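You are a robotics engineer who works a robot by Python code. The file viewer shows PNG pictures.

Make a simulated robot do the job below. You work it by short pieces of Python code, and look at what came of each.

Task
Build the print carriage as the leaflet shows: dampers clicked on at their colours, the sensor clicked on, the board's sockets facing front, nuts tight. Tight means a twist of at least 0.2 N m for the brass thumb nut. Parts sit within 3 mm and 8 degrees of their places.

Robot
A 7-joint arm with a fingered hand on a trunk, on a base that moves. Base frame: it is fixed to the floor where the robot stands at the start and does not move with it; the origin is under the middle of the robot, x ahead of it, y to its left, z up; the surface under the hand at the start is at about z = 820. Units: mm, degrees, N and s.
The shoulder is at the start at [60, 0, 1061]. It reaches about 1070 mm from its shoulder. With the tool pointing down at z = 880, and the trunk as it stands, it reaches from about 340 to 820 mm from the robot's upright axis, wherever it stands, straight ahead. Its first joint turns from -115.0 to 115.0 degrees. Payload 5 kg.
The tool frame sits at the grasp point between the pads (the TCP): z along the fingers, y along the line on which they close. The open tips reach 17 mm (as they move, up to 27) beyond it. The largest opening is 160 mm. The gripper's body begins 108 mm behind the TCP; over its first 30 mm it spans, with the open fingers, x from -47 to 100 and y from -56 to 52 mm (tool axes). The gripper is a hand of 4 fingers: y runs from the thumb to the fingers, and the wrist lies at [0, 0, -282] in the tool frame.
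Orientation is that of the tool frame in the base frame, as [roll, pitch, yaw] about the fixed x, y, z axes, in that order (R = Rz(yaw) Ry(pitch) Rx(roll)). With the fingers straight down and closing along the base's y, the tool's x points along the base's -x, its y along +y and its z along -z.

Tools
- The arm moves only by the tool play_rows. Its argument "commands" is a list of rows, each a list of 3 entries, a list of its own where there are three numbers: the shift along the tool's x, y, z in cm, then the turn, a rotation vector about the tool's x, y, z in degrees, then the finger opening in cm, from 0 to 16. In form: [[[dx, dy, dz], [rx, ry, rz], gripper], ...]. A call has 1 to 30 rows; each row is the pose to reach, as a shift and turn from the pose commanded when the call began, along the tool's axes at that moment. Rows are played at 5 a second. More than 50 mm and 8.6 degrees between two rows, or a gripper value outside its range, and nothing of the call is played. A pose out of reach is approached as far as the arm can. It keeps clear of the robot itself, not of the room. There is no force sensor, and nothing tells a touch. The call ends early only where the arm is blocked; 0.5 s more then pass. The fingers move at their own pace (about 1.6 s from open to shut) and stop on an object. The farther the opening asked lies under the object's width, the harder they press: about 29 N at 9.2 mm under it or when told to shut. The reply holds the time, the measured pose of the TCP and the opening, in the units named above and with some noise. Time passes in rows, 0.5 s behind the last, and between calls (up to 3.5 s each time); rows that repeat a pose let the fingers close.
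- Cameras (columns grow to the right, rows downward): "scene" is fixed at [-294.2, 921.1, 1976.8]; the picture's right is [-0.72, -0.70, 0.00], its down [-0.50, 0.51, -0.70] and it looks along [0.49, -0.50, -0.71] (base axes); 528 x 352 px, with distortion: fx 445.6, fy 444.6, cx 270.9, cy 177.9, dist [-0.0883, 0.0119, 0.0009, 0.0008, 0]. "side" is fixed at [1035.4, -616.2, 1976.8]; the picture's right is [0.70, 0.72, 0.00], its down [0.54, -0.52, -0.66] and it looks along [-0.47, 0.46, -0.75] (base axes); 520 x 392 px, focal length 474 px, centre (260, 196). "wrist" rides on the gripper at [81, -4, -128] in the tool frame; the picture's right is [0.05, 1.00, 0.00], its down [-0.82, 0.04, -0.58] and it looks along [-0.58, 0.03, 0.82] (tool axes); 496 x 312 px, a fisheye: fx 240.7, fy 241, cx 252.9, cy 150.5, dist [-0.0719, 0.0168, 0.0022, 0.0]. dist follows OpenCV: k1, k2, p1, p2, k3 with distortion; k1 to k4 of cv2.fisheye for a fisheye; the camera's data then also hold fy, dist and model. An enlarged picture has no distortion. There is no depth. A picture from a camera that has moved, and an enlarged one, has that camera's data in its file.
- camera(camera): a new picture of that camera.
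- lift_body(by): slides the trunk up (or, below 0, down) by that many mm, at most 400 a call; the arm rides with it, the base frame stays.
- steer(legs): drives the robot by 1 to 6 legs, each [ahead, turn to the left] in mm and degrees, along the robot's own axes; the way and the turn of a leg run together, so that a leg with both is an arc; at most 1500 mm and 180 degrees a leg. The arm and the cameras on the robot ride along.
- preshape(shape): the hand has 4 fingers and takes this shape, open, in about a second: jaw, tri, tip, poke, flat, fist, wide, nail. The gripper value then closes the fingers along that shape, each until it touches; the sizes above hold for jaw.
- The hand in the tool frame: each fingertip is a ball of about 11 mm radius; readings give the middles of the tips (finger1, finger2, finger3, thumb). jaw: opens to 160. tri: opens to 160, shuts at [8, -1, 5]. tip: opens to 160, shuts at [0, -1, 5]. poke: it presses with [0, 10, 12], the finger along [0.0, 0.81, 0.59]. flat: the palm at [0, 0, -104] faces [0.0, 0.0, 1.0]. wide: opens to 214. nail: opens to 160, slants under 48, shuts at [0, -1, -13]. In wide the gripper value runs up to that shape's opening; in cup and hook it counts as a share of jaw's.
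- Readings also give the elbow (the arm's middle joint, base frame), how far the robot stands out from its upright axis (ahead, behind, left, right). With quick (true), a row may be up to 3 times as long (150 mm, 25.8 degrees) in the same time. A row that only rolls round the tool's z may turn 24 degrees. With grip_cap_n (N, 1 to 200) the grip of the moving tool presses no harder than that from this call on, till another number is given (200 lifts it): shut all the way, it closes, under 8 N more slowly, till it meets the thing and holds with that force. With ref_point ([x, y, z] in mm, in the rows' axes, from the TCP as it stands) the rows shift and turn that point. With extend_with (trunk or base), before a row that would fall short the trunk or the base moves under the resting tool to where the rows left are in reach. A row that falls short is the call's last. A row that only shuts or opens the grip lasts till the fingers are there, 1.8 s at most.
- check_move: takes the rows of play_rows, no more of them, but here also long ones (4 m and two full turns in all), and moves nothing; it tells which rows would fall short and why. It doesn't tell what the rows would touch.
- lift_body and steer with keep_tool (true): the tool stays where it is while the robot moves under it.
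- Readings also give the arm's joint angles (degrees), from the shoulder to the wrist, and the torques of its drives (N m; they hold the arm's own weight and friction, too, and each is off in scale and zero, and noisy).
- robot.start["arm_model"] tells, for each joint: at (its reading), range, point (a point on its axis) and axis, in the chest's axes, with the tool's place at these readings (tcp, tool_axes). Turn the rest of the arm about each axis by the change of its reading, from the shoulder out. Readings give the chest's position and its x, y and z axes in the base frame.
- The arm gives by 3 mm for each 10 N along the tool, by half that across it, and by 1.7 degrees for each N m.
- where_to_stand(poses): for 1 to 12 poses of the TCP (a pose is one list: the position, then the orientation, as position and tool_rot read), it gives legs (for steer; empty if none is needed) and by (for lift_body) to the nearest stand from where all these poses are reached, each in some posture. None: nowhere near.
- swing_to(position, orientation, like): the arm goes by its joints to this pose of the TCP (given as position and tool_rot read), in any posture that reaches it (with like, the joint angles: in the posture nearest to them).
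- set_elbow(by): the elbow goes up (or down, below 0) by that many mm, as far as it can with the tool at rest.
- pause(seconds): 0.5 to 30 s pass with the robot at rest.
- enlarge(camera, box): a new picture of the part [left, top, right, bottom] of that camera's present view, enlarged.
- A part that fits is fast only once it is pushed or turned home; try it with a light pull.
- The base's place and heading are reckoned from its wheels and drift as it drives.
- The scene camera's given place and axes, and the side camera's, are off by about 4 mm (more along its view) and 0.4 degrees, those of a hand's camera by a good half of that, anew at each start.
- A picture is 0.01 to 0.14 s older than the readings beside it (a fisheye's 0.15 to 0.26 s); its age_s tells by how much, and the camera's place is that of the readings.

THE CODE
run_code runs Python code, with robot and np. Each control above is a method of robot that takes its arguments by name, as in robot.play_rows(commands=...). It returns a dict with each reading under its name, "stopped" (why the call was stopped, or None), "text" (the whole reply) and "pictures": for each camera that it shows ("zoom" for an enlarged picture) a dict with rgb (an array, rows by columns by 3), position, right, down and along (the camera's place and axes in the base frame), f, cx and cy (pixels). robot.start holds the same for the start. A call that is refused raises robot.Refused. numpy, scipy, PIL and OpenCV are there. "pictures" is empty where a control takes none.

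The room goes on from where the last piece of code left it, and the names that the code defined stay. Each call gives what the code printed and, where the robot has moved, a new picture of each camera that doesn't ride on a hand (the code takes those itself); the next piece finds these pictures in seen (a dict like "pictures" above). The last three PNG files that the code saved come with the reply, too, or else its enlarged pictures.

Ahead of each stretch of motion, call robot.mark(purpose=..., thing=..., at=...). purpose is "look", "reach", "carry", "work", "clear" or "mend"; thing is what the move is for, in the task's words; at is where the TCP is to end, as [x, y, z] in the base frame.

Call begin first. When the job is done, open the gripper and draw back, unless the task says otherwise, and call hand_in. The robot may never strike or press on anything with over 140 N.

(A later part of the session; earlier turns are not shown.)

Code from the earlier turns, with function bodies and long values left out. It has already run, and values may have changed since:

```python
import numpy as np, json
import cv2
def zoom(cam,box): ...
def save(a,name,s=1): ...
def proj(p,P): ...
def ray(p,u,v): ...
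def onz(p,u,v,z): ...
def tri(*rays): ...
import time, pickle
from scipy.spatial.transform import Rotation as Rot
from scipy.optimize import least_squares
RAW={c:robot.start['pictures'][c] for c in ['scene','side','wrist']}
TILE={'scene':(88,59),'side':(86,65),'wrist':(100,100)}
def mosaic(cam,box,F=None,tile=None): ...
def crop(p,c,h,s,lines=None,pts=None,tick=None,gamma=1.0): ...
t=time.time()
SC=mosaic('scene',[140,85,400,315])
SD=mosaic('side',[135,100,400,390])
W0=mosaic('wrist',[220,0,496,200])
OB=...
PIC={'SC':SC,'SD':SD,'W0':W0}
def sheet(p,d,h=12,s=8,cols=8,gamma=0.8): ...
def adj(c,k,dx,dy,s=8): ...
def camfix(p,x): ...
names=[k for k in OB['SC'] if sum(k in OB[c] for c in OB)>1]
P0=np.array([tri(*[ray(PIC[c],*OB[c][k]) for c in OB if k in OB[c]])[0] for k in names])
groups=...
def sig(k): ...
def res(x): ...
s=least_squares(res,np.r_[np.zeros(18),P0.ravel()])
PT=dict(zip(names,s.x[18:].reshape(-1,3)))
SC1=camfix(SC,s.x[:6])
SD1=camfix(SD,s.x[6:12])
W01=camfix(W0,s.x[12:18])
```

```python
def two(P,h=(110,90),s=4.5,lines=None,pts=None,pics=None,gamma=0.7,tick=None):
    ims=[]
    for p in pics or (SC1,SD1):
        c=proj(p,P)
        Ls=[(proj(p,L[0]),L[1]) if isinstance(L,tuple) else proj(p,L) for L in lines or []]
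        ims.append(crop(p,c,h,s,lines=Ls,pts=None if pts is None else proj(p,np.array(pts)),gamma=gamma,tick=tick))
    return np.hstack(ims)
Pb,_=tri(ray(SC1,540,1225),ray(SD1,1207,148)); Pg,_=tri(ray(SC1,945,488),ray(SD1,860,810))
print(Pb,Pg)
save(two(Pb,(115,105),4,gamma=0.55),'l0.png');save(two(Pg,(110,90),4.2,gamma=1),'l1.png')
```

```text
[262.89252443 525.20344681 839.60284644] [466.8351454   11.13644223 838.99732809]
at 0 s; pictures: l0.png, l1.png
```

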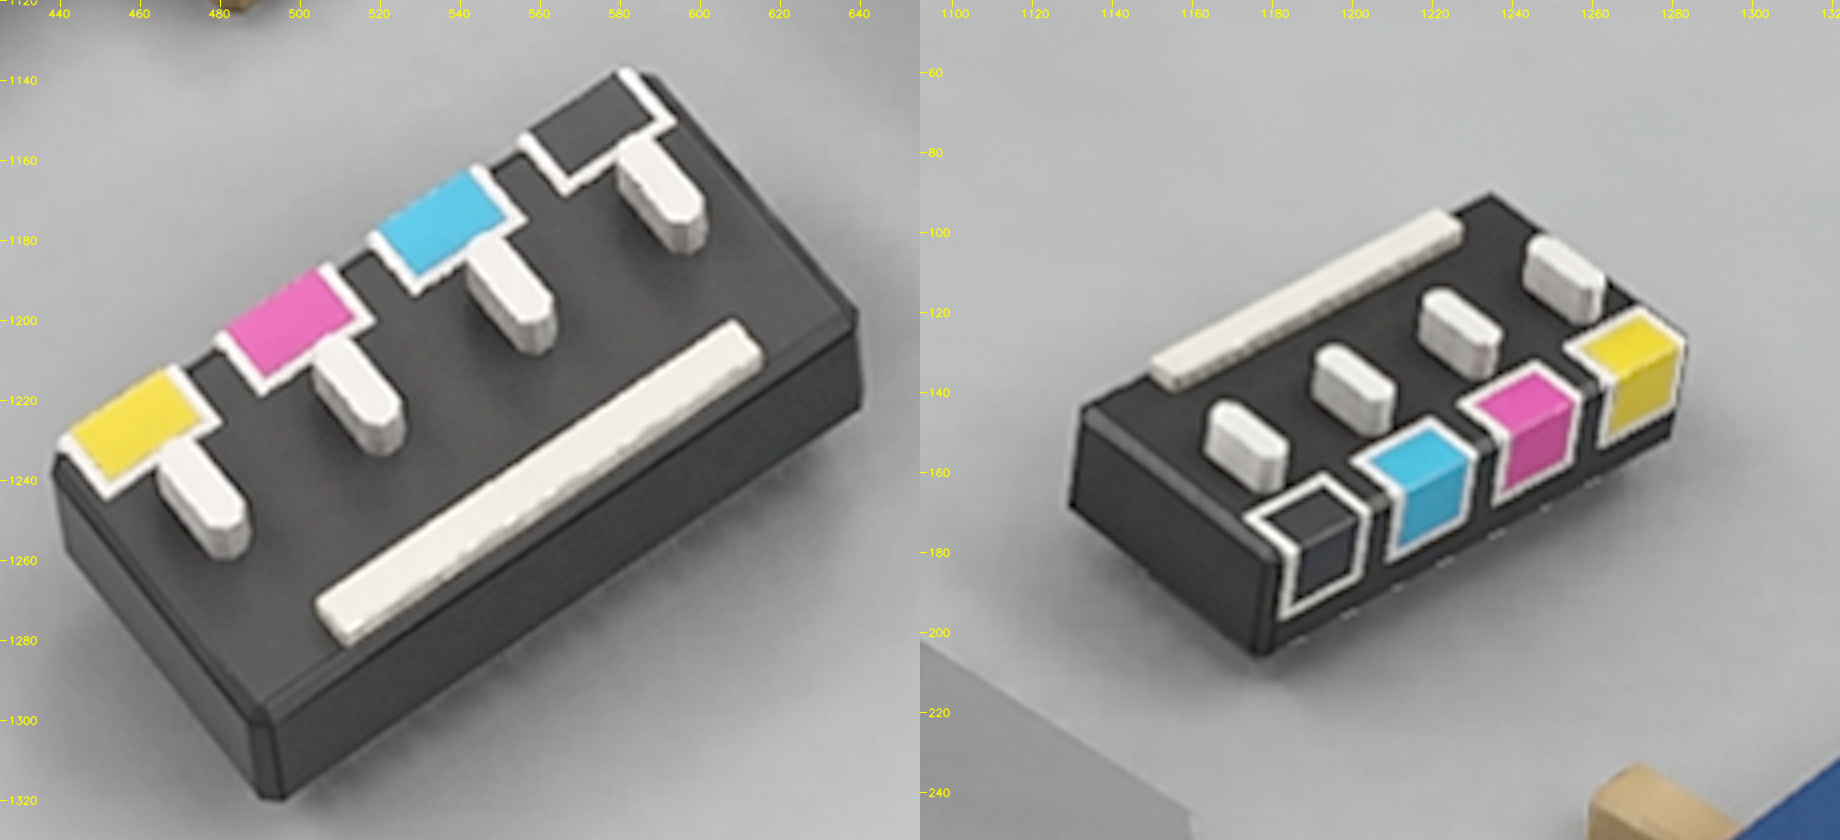

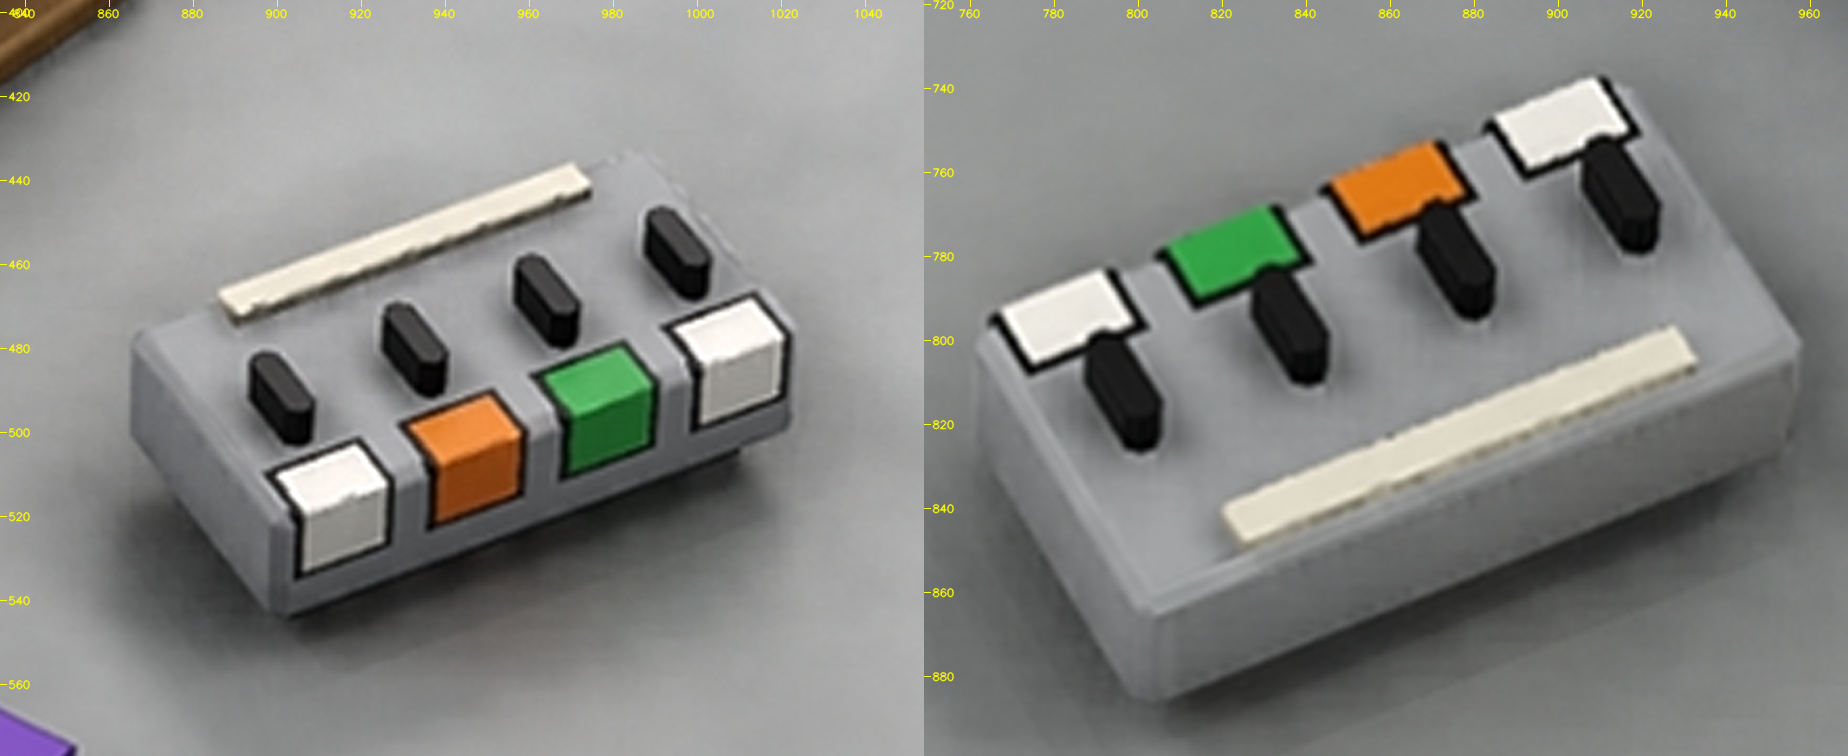

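```python
def unt(P,h,s,pairs,pics=None):
    if np.isscalar(h): h=(h,h)
    pics=pics or (SC1,SD1);out=[]
    for pr in pairs:
        rs=[]
        for i,(p,q) in enumerate(zip(pics,pr)):
            if q is None: continue
            c=proj(p,P);x0,y0=int(c[0]-h[0]),int(c[1]-h[1])
            rs.append(ray(p,x0+(q[0]-i*int(int(2*h[0])*s))/s,y0+q[1]/s))
        X,e=tri(*rs);out.append(X);print(X.round(1),e)
    return np.array(out)
A=unt(Pb,(115,105),4,[((203,487),(1564,264)),((358,381),(1460,318)),((512,277),(1353,374)),((661,182),(1246,429)),((105,499),(1640,307)),((222,420),(1566,347)),((262,395),(1536,360)),((376,320),(1459,402)),((414,295),(1430,417)),((528,219),(1352,460)),((566,194),(1322,473)),((676,121),(1243,517)),((316,600),(1463,227)),((733,319),(1172,376))])
B=unt(Pg,(110,90),4.2,[((281,381),(1620,177)),((414,332),(1455,240)),((546,283),(1290,305)),((677,236),(1122,372)),((265,474),(1641,132)),((360,437),(1524,180)),((400,422),(1477,198)),((495,390),(1361,244)),((532,376),(1312,264)),((626,341),(1196,309)),((664,328),(1149,326)),((757,294),(1031,374))])
def linefit(A):
    c=A.mean(0);d=np.linalg.svd(A-c)[2][0];d*=np.sign(d[1]);return c.round(2),np.degrees(np.arctan2(-d[0],d[1])).round(2),((A-c)@d).round(1)
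print(linefit(A[:4]),linefit(A[4:12]));print(linefit(B[:4]),linefit(B[4:12]))
Ps,_=tri(ray(SC1,1328,476),ray(SD1,383,810));print(Ps)
save(two(Ps,40,10,gamma=0.8),'l0.png')
Pd,_=tri(ray(SC1,1070,257),ray(SD1,656,1165));print(Pd)
save(two(Pd,56,8,gamma=1.2),'l1.png')
Pq=np.array([312,130,870.])
save(two(Pq,(70,56),6.5,gamma=1.0),'l2.png')
```

```text
[269.6 558.  856.3] [0.1, 0.1]
[267.  536.1 856.7] [0.1, 0.1]
[264.3 514.  856.9] [0.1, 0.1]
[261.2 492.6 856.7] [0.2, 0.2]
[280.  565.  849.8] [0.1, 0.1]
[278.1 548.8 850.2] [0.2, 0.2]
[277.1 543.2 850.3] [0.0, 0.0]
[275.1 527.  850.3] [0.1, 0.1]
[274.3 521.4 850.1] [0.1, 0.1]
[272.4 505.  850.2] [0.1, 0.1]
[271.4 499.4 850.3] [0.1, 0.1]
[269.5 483.1 850.2] [0.1, 0.1]
[250.7 557.3 852.7] [0.1, 0.1]
[242.9 497.8 853. ] [0.3, 0.3]
[473.9  43.  856.4] [0.2, 0.2]
[466.9  22.2 856.6] [0.3, 0.3]
[460.1   1.4 856.7] [0.2, 0.2]
[453.2 -19.6 856.5] [0.2, 0.2]
[467.3  53.6 849.6] [0.0, 0.0]
[462.7  38.4 849.6] [0.1, 0.1]
[460.6  32.3 849.7] [0.1, 0.1]
[455.6  17.6 849.4] [0.2, 0.2]
[453.7  11.5 849.3] [0.0, 0.0]
[448.8  -3.3 849.5] [0.2, 0.2]
[446.7  -9.1 849.5] [0.3, 0.3]
[441.9 -24.  849.4] [0.4, 0.4]
(array([265.54, 525.15, 856.64]), np.float64(-7.32), array([ 33.1,  11. , -11.3, -32.8])) (array([274.73, 524.11, 850.18]), np.float64(-7.34), array([ 41.3,  24.9,  19.2,   2.9,  -2.7, -19.3, -25. , -41.3]))
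(array([463.54,  11.76, 856.57]), np.float64(-18.25), array([ 32.9,  11. , -10.9, -33. ])) (array([454.66,  14.62, 849.51]), np.float64(-18.32), array([ 41. ,  25.1,  18.6,   3.1,  -3.3, -18.8, -25. , -40.7]))
[ 303.44341264 -159.76858197  841.31015519]
[ 547.46355395 -201.6086425   851.38718113]
at 0 s; pictures: l0.png, l1.png, l2.png
```

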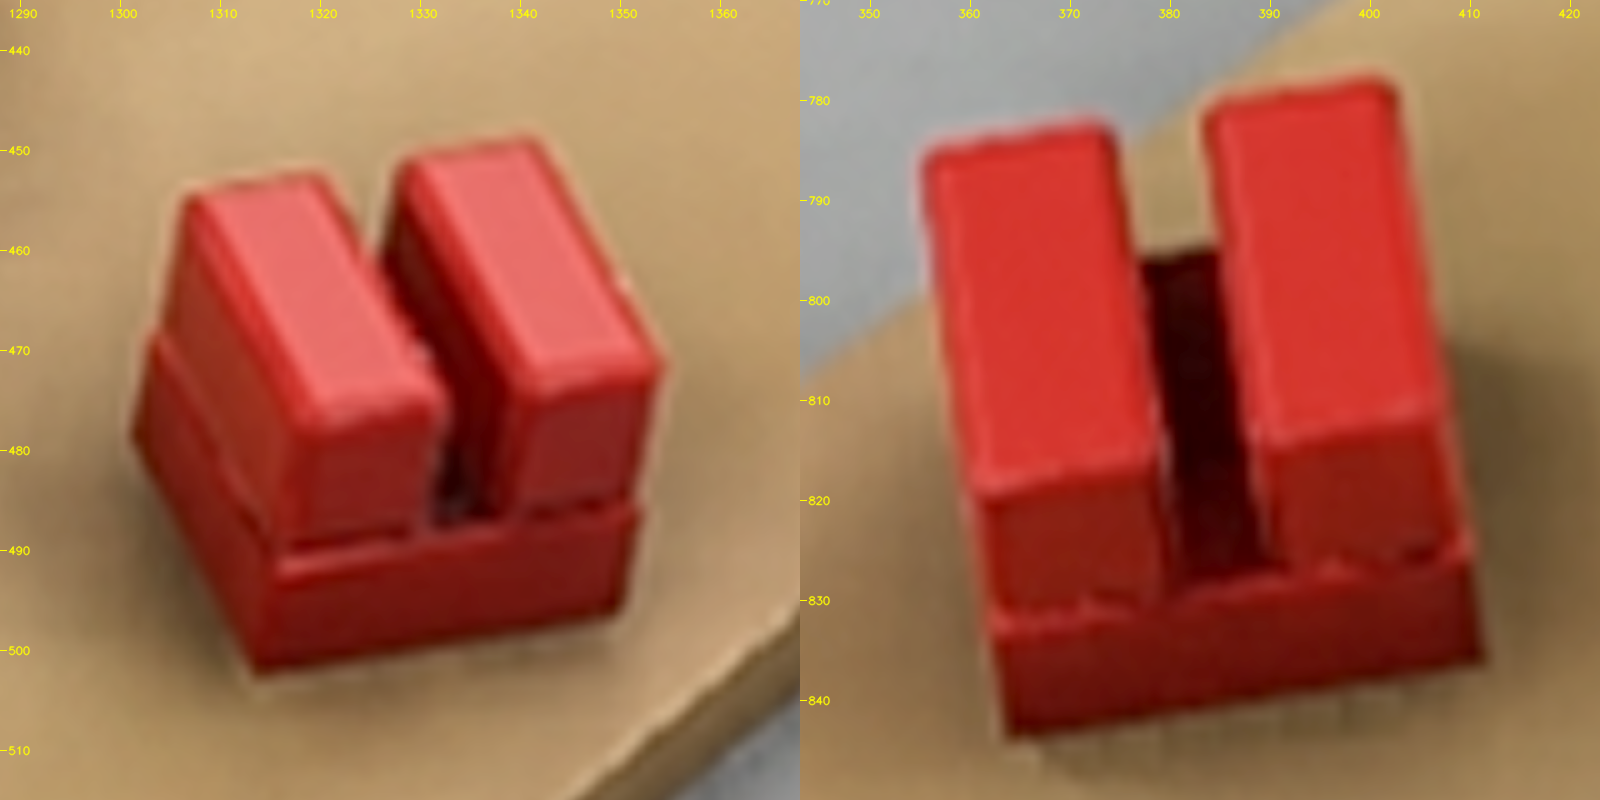

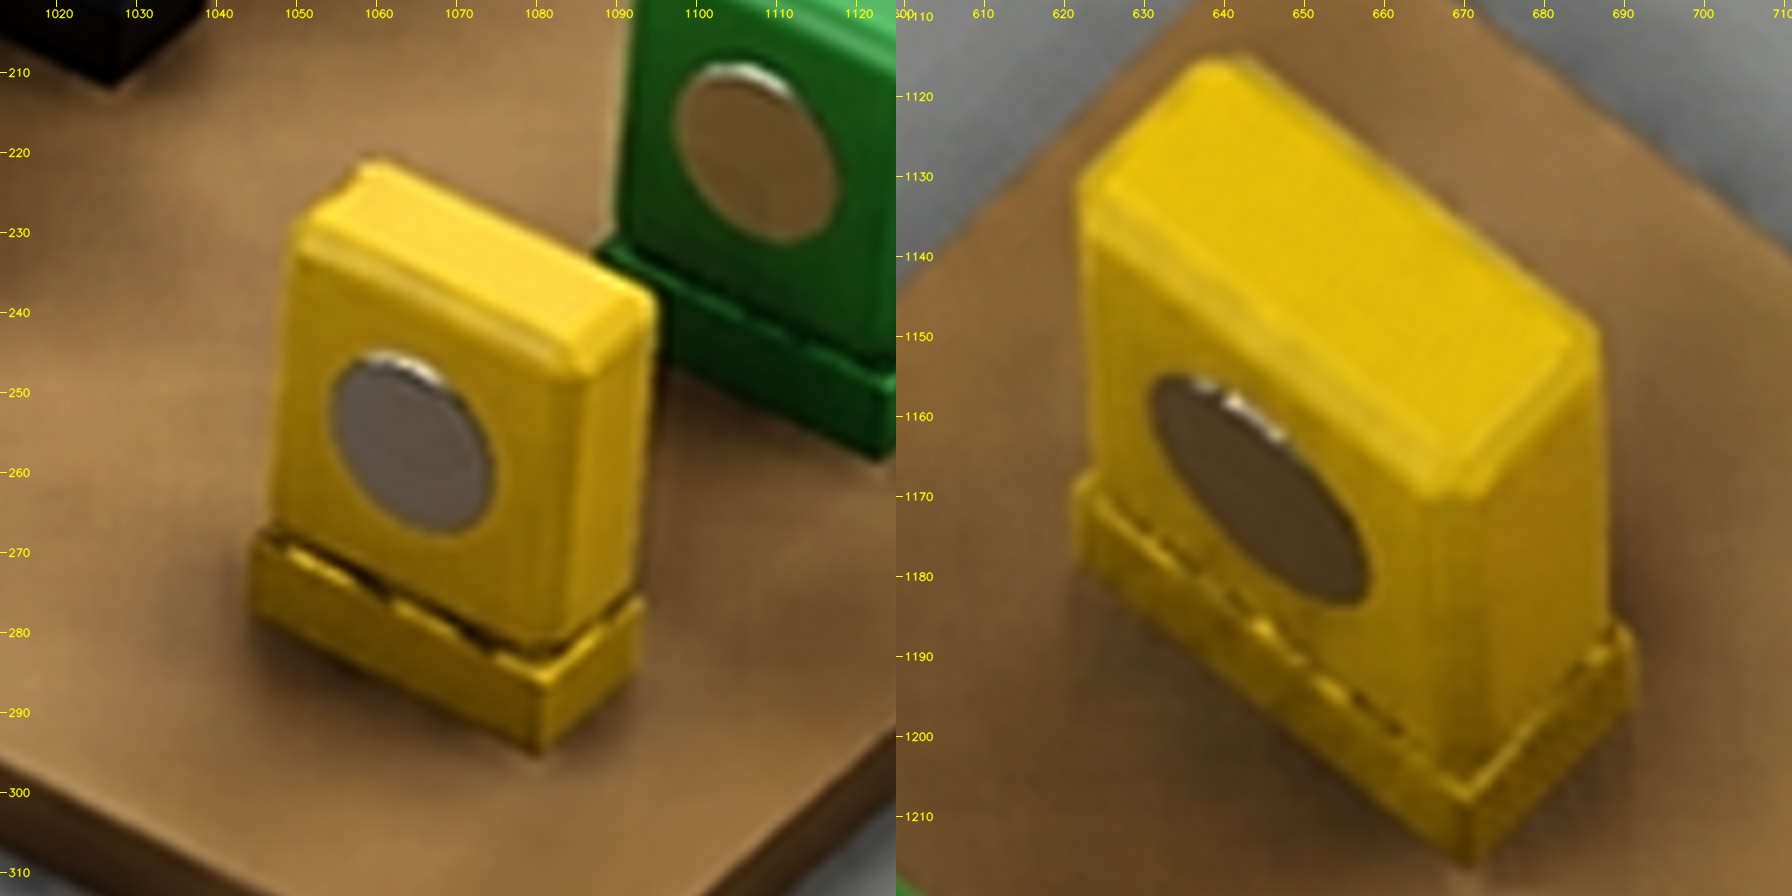

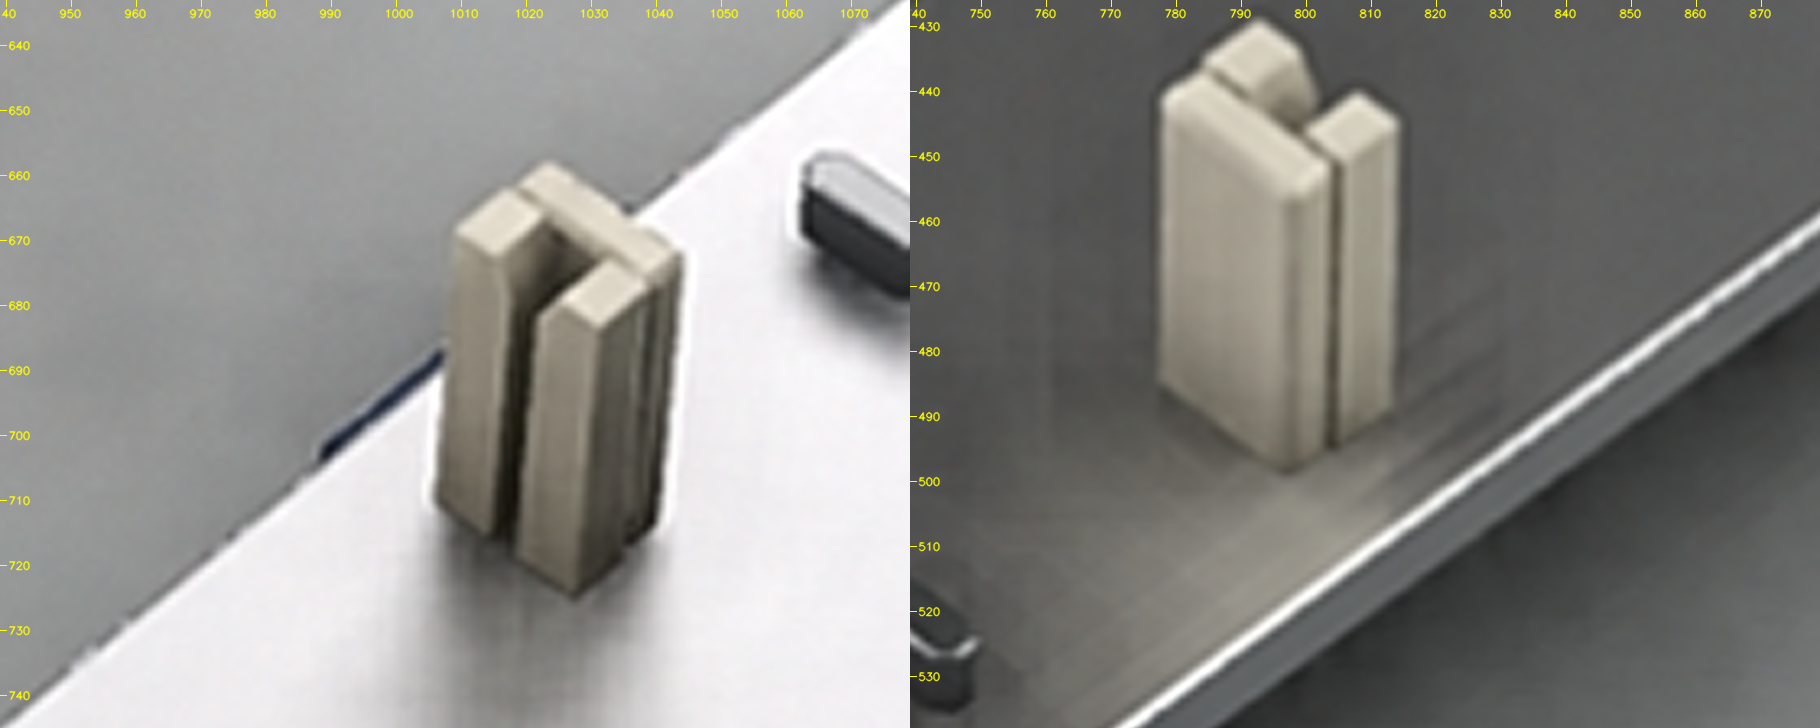

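```python
from scipy.spatial import ConvexHull
from scipy.ndimage import map_coordinates, gaussian_filter1d
def boxv(lx,ly,z0,z1,b=0,c=(0,0)):
    V=[]
    zc,hz=(z0+z1)/2,(z1-z0)/2
    for sx in(-1,1):
        for sy in(-1,1):
            for sz in(-1,1):
                for o in ([(0,b,b),(b,0,b),(b,b,0)] if b else [(0,0,0)]):
                    V.append([c[0]+sx*(lx/2-o[0]),c[1]+sy*(ly/2-o[1]),zc+sz*(hz-o[2])])
    return np.array(V)
def prism(poly,z0,z1): 
    poly=np.asarray(poly,float);return np.vstack([np.c_[poly,np.full(len(poly),z)] for z in(z0,z1)])
def circ(r,c=(0,0),n=24,a0=0): 
    a=np.arange(n)*2*np.pi/n+a0;return np.c_[c[0]+r*np.cos(a),c[1]+r*np.sin(a)]
def obround(l,w,c=(0,0)):
    a=np.radians([-67.5,-22.5,22.5,67.5]);r=w/2/np.cos(np.radians(22.5))
    e=np.c_[(l-w)/2+r*np.cos(a),r*np.sin(a)];return np.vstack([e,-e])+c
def xf(pose,V):
    # pose: x,y,z,yaw[,tilt x,tilt y]
    R=Rot.from_euler('z',pose[3],degrees=True).as_matrix()
    if len(pose)>4: R=Rot.from_rotvec(np.radians([pose[4],pose[5],0])).as_matrix()@R
    return np.asarray(V,float)@R.T+np.asarray(pose[:3])
def occluded(o,X,eqs,eps=0.25):
    occ=np.zeros(len(X),bool)
    for E in eqs:
        n,d=E[:,:3],E[:,3]+eps
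        a=(n@o+d)[None,:];b=(X-o)@n.T
        with np.errstate(divide='ignore',invalid='ignore'): t=-a/b
        t0=np.where(b<0,t,-np.inf).max(1);t1=np.where(b>0,t,np.inf).min(1)
        occ|=(t0<t1)&(t0<1)&(t1>0)
    return occ
def samples(p,solids,curves,occ=(),step=3,eps=0.25):
    # returns index arrays into the stacked vertex list
    I=[];off=0
    for V in solids:
        h=ConvexHull(proj(p,V)).vertices
        I+=[(off+a,off+b) for a,b in zip(h,np.roll(h,-1))];off+=len(V)
    for C in curves:
        I+=[(off+i,off+i+1) for i in range(len(C)-1)];off+=len(C)
    VV=np.vstack(list(solids)+list(curves));U=proj(p,VV);ia=[];ib=[];tt=[]
    for a,b in I:
        L=np.linalg.norm(U[a]-U[b])
        if L<1.0: continue
        n=max(1,int(L/step))
        for t in (np.arange(n)+.5)/n: ia.append(a);ib.append(b);tt.append(t)
    ia,ib,tt=np.array(ia),np.array(ib),np.array(tt)[:,None]
    X=VV[ia]*(1-tt)+VV[ib]*tt
    ok=~occluded(p['position'],X,[ConvexHull(V).equations for V in solids],eps)
    if len(occ): ok&=~occluded(p['position'],X,[ConvexHull(V).equations for V in occ],0.05)
    u=proj(p,X);H,W=p['rgb'].shape[:2];ok&=(u[:,0]>8)&(u[:,1]>8)&(u[:,0]<W-8)&(u[:,1]<H-8)
    d=U[ib]-U[ia];d/=np.linalg.norm(d,axis=1)[:,None]
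    return ia[ok],ib[ok],tt[ok],u[ok],d[ok]
def findedge(p,u,d,R):
    if 'lin' not in p: p['lin']=(p['rgb'].astype(np.float32)/255)
    n=np.c_[-d[:,1],d[:,0]];s=np.arange(-R-2,R+2.01,0.25);prof=0
    for k in(-1,0,1):
        q=u[:,None,:]+n[:,None,:]*s[None,:,None]+k*d[:,None,:]-0.5
        prof=prof+np.stack([map_coordinates(p['lin'][...,c],[q[...,1],q[...,0]],order=1,mode='nearest') for c in range(3)],-1)/3
    g=np.linalg.norm(gaussian_filter1d(prof,p.get('sm',2.5),axis=1,order=1),axis=2)*4
    pk=(g[:,1:-1]>g[:,:-2])&(g[:,1:-1]>=g[:,2:])&(abs(s[1:-1])<=R)
    sc=np.where(pk,g[:,1:-1]*np.exp(-s[1:-1]**2/(2*(R*0.7)**2)),0)
    j=sc.argmax(1)+1;i=np.arange(len(u))
    den=g[i,j-1]-2*g[i,j]+g[i,j+1];o=s[j]+0.25*np.where(den<0,0.5*(g[i,j-1]-g[i,j+1])/np.minimum(den,-1e-9),0)
    w=np.clip(g[i,j]/0.05,0,1)*(sc.max(1)>0.008)
    return u+n*o[:,None],n,w
def fit(model,x0,pics,free=None,occ=(),Rs=(5,4,3,2,2),prior=None,verbose=True):
    x=np.array(x0,float);x00=x.copy();free=list(range(len(x))) if free is None else list(free)
    for R in Rs:
        S,C=model(x);D=[]
        for p in pics:
            ia,ib,tt,u,d=samples(p,S,C,occ,step=3*p.get('k',1))
            if len(u)==0: continue
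            q,n,w=findedge(p,u,d,R*p.get('k',1));D.append((p,ia,ib,tt,q,n,w))
        def r(y,split=False):
            xx=x.copy();xx[free]=y;S,C=model(xx);VV=np.vstack(list(S)+list(C))
            o=[((proj(p,VV[ia]*(1-tt)+VV[ib]*tt)-q)*n).sum(1)*w/p.get('k',1) for p,ia,ib,tt,q,n,w in D]
            if split: return o
            if prior is not None: o.append(((xx-x00)/np.array(prior))[free]*0.5)
            return np.concatenate(o)
        s=least_squares(r,x[free],loss='cauchy',f_scale=0.25*R,x_scale=1.0);x[free]=s.x
    if verbose: print('fit',x.round(2),'n',[int((d[6]>0.3).sum()) for d in D],'mad',[round(float(np.median(abs(o[d[6]>0.3]))),2) if (d[6]>0.3).any() else None for o,d in zip(r(s.x,True),D)])
    return x
def show(model,x,pics,h=60,s=6,occ=(),gamma=0.8,P=None,extra=None):
    S,C=model(x);P=np.vstack(list(S)+list(C)).mean(0) if P is None else P;ims=[]
    for p in pics:
        k=p.get('k',1);ia,ib,tt,u,d=samples(p,S,C,occ,step=3*k)
        L=[(np.array([a-0.6*k*b,a+0.6*k*b]),(0,255,0)) for a,b in zip(u,d)]
        for e in extra or []: L.append((proj(p,e),(255,0,0)))
        hh=np.array([h,h] if np.isscalar(h) else h)
        a=crop(p,proj(p,P),hh*k,s/k,lines=L,gamma=gamma,tick=0);ims.append(cv2.resize(a,(int(2*hh[0]*s),int(2*hh[1]*s))))
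    return np.hstack(ims)
FIX=[SC1,SD1]
def m_damper(x):
    l,w,h,lb,wb,hb=x[6:12] if len(x)>6 else DD
    return [xf(x[:6],boxv(l,w,hb-1,h,1.5)),xf(x[:6],boxv(lb,wb,0,hb,0.4))],[]
x=fit(m_damper,[547.5,-201.6,829.7,4.8,0,0,30,12,44,31,13,8],FIX,free=[0,1,3,6,7,8,9,10,11],Rs=(7,5,4,3,2,2))
save(show(m_damper,x,FIX,56,7),'l0.png');xd=x
def m_sensor(x):
    l,w,h,lb,wb,hb,t=x[6:13] if len(x)>6 else SS
    return [xf(x[:6],boxv(lb,wb,0,hb,0.4))]+[xf(x[:6],boxv(t,w,hb-1,h,0.8,c=(s*(l-t)/2,0))) for s in(-1,1)],[]
x=fit(m_sensor,[303.4,-159.8,829.7,53,0,0,23,22,21,24,23,9,9],FIX,free=[0,1,3,6,7,8,9,10,11,12],Rs=(7,5,4,3,2,2))
save(show(m_sensor,x,FIX,40,9),'l1.png');xs=x
def m_head(x):
    l,w,z0,z1,pl,pw,pz,px=x[6:14] if len(x)>6 else HH
    return [xf(x[:6],boxv(w,l,z0,z1,1.3))]+[xf(x[:6],prism(obround(pl,pw,(px,y)),z1,pz)) for y in(-33,-11,11,33)],[]
x=fit(m_head,[265.5,525.15,821.7,172.7,0,0,86,42,10,28,14,5,35,0],FIX,free=[0,1,3,6,7,8,9,10,11,12,13],Rs=(7,5,4,3,2,2))
save(show(m_head,x,FIX,(115,105),4),'l2.png');xh=x
```

```text
fit [ 546.93 -201.48  829.7     4.81    0.      0.     29.48   13.64   42.32
   29.46   13.33    7.69] n [72, 114] mad [0.16, 0.16]
fit [ 303.8  -160.01  829.7    57.82    0.      0.     23.8    21.8    22.59
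   24.11   20.74   10.35    9.89] n [90, 130] mad [0.32, 0.17]
fit [266.97 525.14 821.7  172.82   0.     0.    87.27  37.83   8.53  28.22
  14.05   5.07  35.21   1.03] n [252, 183] mad [0.14, 0.11]
at 0 s; pictures: l0.png, l1.png, l2.png
```

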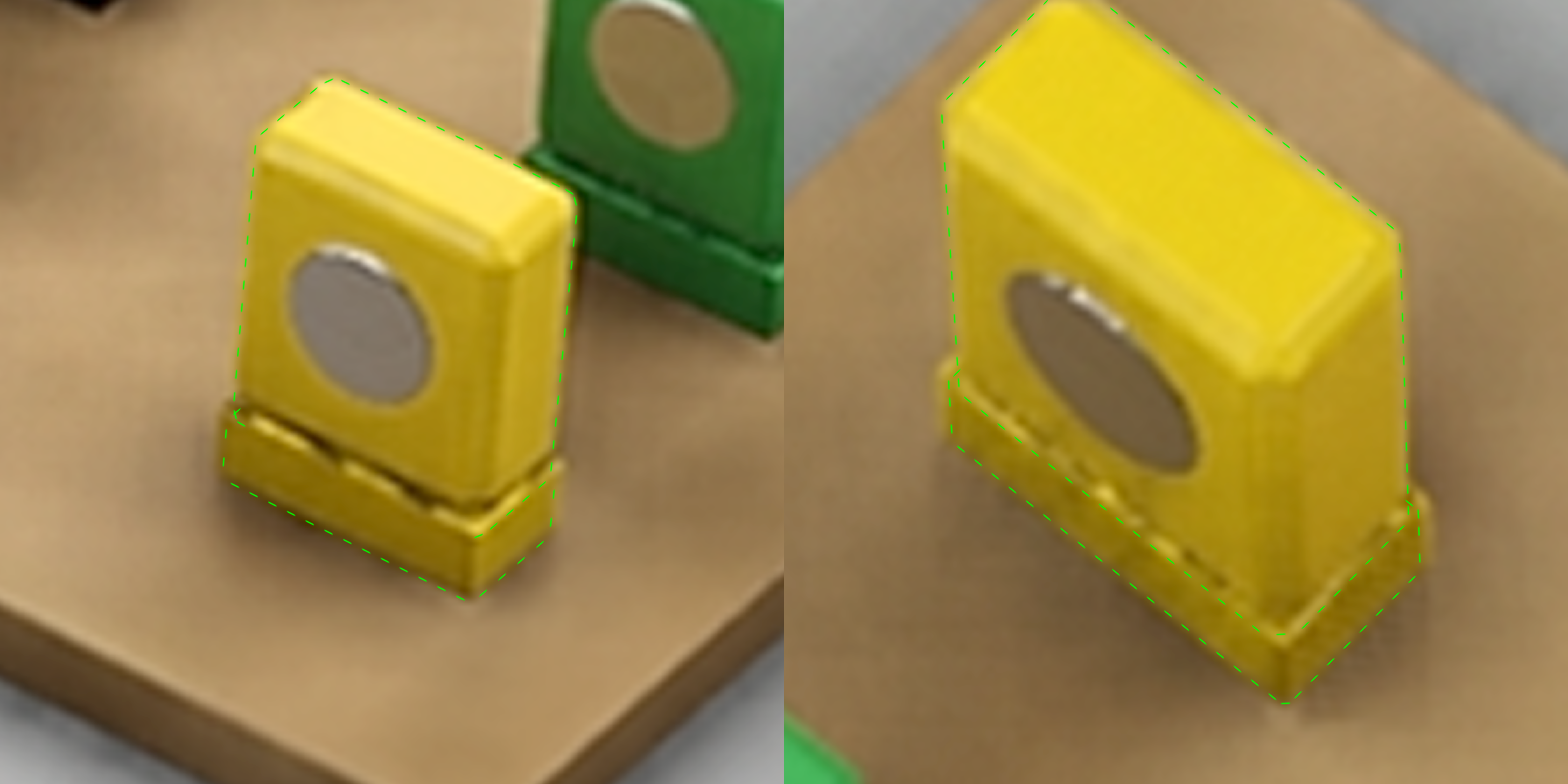

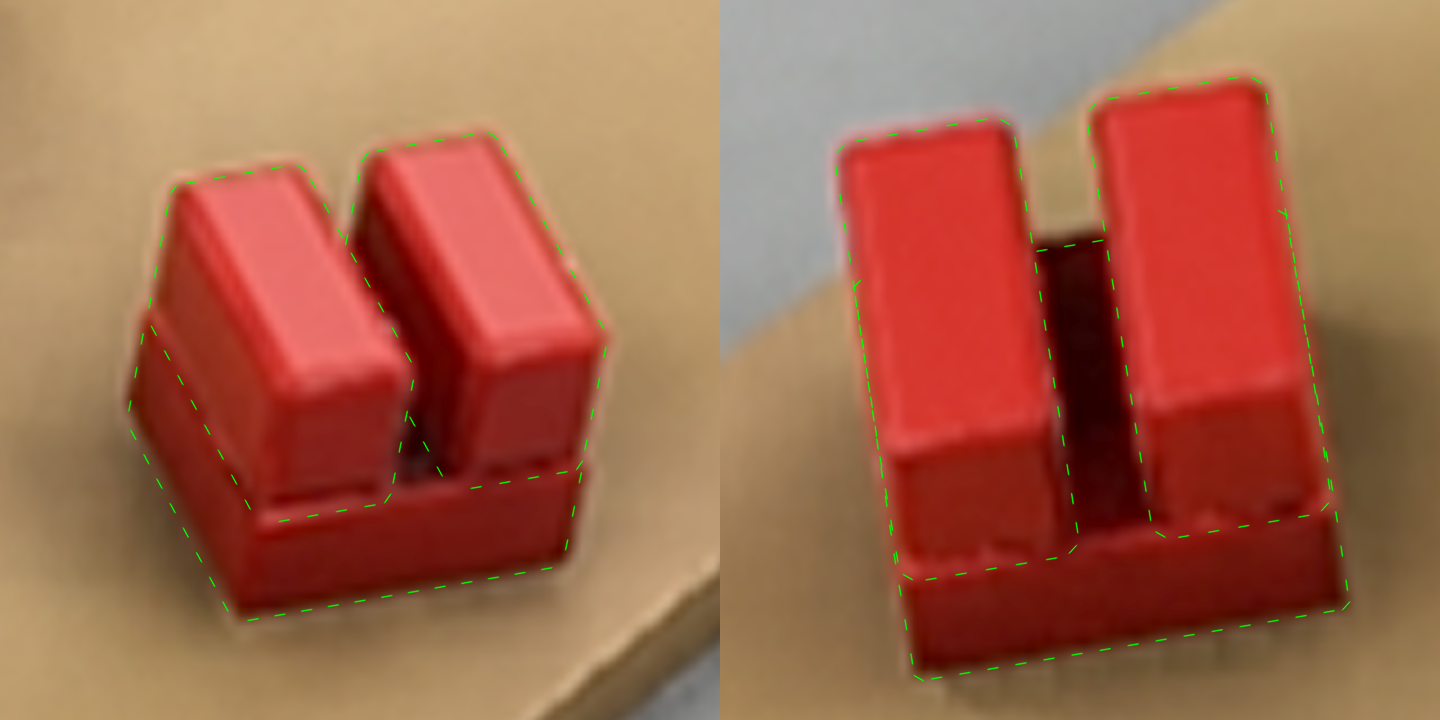

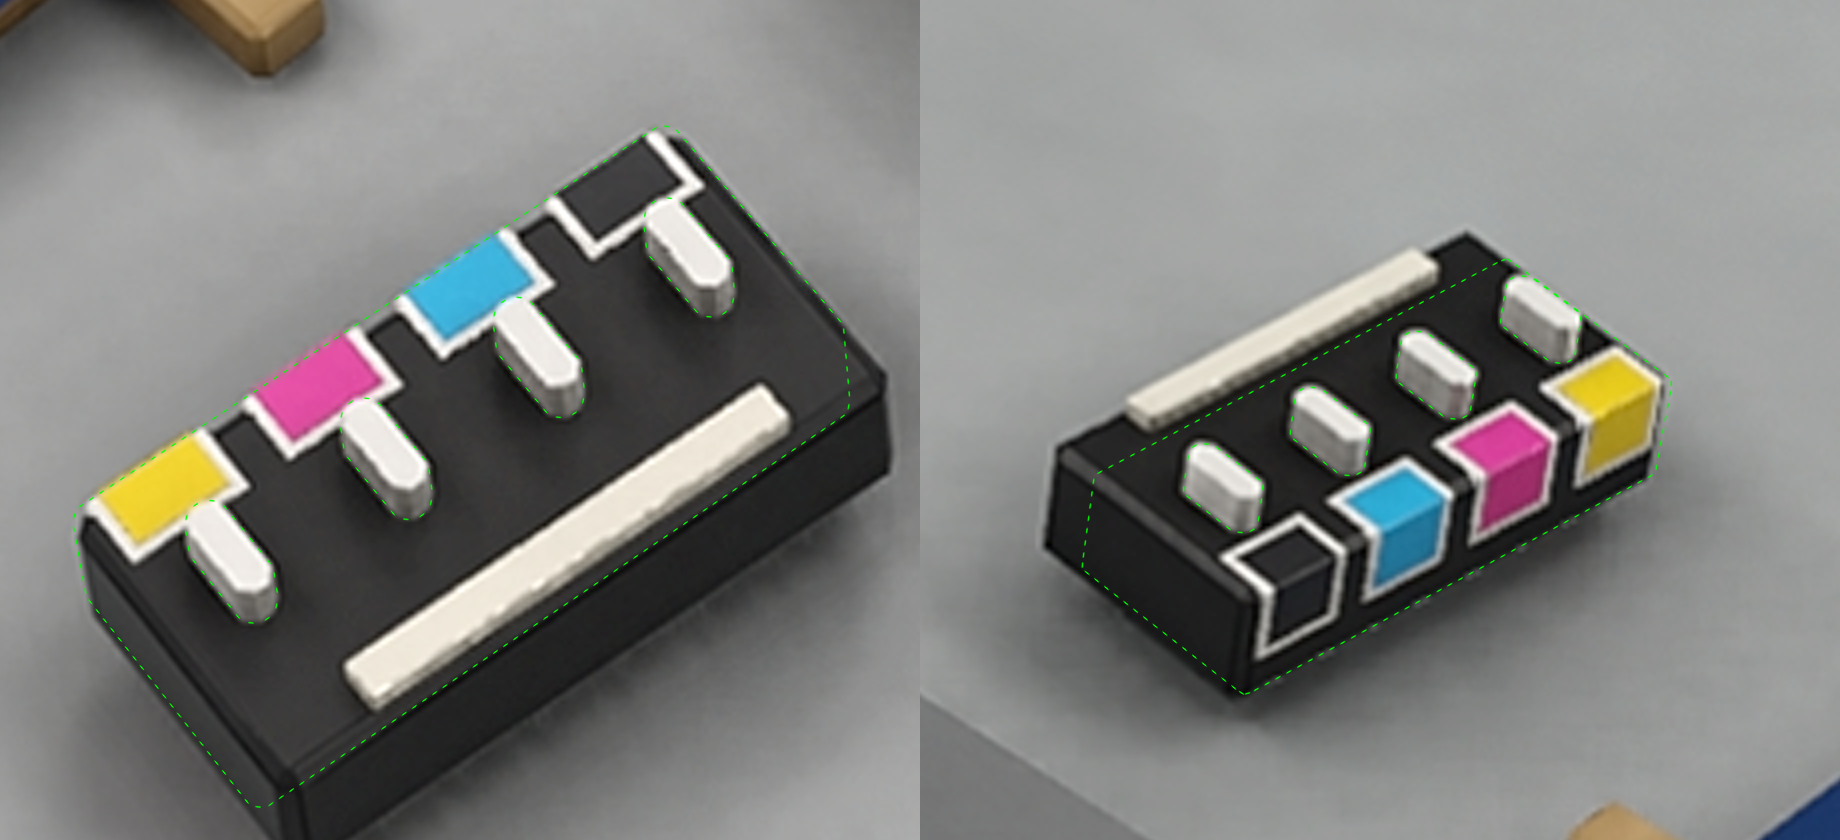

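```python
def m_head(x):
    l,w,z0,z1,pl,pw,pz,px=x[6:14] if len(x)>6 else HH
    S=[xf(x[:6],boxv(w,l,z0,z1,1.3))]+[xf(x[:6],prism(obround(pl,pw,(px,y)),z1,pz)) for y in(-33,-11,11,33)]
    cx_,cw,cl,cz=x[14:18] if len(x)>14 else HC
    S.append(xf(x[:6],boxv(cw,cl,z1,cz,0.3,c=(cx_,0))))
    return S,[]
x=fit(m_head,[263,525.5,821.7,172.8,0,0,87,46,8,28.2,14,5,35.2,-3,18,5,60,31],FIX,free=[0,1,3]+list(range(6,18)),Rs=(6,5,4,3,2,2));xh=x
x2=fit(m_head,np.r_[466.4,10.8,821.7,-18.3,0,0,x[6:]],FIX,free=[0,1,3]+list(range(6,18)),Rs=(4,3,2,2))
save(np.vstack([show(m_head,x,FIX,(115,95),3.5),show(m_head,x2,FIX,(115,95),3.5)]),'l0.png')
def m_damper(x):
    l,w,h,lb,wb,hb=x[6:12] if len(x)>6 else DD
    return [xf(x[:6],boxv(l,w,hb,h,2.0)),xf(x[:6],boxv(lb,wb,0,hb,0.4))],[]
x=fit(m_damper,[546.93,-201.48,829.7,4.8,0,0,30,14,42,30,14,8],FIX,free=[0,1,3,6,7,8,9,10,11],Rs=(3,2,2))
DD=[30,14,42.2,30,14,8]
dp=dict(Y=((1070,257),(656,1165)),G=((1114,221),(579,1241)),C=((1155,186),(499,1321)),W1=((1196,151),(416,1403)),O=((973,210),(792,1272)),K=((1017,175),(716,1353)),W2=((1060,141),(637,1437)),M=((1101,108),(555,1525)))
DAM={}
for k,(a,b) in dp.items():
    P,_=tri(ray(SC1,*a),ray(SD1,*b));DAM[k]=fit(m_damper,[P[0]-.5,P[1],829.7,4.8,0,0],FIX,free=[0,1,3],Rs=(5,4,3,2,2))
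def m_lamp(x):
    l,w,h,hx,fx,fw,fz=x[6:13] if len(x)>6 else LL
    return [xf(x[:6],boxv(l,w,0,h,0.8)),xf(x[:6],boxv(fw,fw,h,fz,0.6,c=(fx,0)))],[]
c1=np.array([444.3,154.3]);c2=np.array([660.8,47.9])
l1=fit(m_lamp,[468,160.5,821.7,180+14,0,0,84,46,50,25,-21,40,53],FIX,free=[0,1,3,6,7,8,10,11,12],Rs=(12,10,8,6,4,3,2,2))
l2=fit(m_lamp,[685,46.5,821.7,180-3,0,0,84,46,50,25,-21,40,53],FIX,free=[0,1,3,6,7,8,10,11,12],Rs=(12,10,8,6,4,3,2,2))
save(np.vstack([show(m_lamp,l1,FIX,(130,125),3),show(m_lamp,l2,FIX,(130,125),3)]),'l1.png')
```

```text
fit [261.94 525.8  821.7  172.75   0.     0.    87.5   44.62   6.34  28.12
  14.04   5.02  35.24  -4.04  17.73   3.55  60.47  33.03] n [336, 254] mad [0.1, 0.15]
fit [467.17  10.48 821.7  -18.24   0.     0.    87.14  47.3    7.45  28.09
  13.84   4.97  34.53  -3.81  18.06   3.57  59.04  32.07] n [226, 337] mad [0.2, 0.16]
fit [ 547.1  -201.63  829.7     4.72    0.      0.     29.94   14.22   42.47
   29.08   13.      7.85] n [79, 114] mad [0.31, 0.21]
fit [ 546.83 -201.33  829.7     4.9     0.      0.  ] n [80, 116] mad [0.45, 0.33]
fit [ 551.31 -251.33  829.7     4.65    0.      0.  ] n [77, 116] mad [0.26, 0.4]
fit [ 555.46 -301.17  829.7     5.08    0.      0.  ] n [74, 120] mad [0.38, 0.37]
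fit [ 559.69 -350.99  829.7     5.29    0.      0.  ] n [74, 122] mad [0.51, 0.33]
fit [ 626.9  -194.71  829.7     5.28    0.      0.  ] n [78, 120] mad [0.18, 0.52]
fit [ 630.99 -244.49  829.7     4.8     0.      0.  ] n [73, 119] mad [0.49, 0.37]
fit [ 635.24 -294.31  829.7     5.24    0.      0.  ] n [77, 122] mad [0.54, 0.32]
fit [ 639.58 -344.12  829.7     5.25    0.      0.  ] n [75, 125] mad [0.38, 0.24]
fit [470.81 158.84 821.7  189.85   0.     0.    81.73  50.77  49.7   25.
 -26.87  33.49  60.18] n [193, 257] mad [0.26, 0.23]
fit [688.55  45.01 821.7  173.62   0.     0.    80.8   45.63  53.21  25.
 -27.23  39.47  58.09] n [137, 282] mad [0.7, 0.13]
at 0 s; pictures: l0.png, l1.png
```

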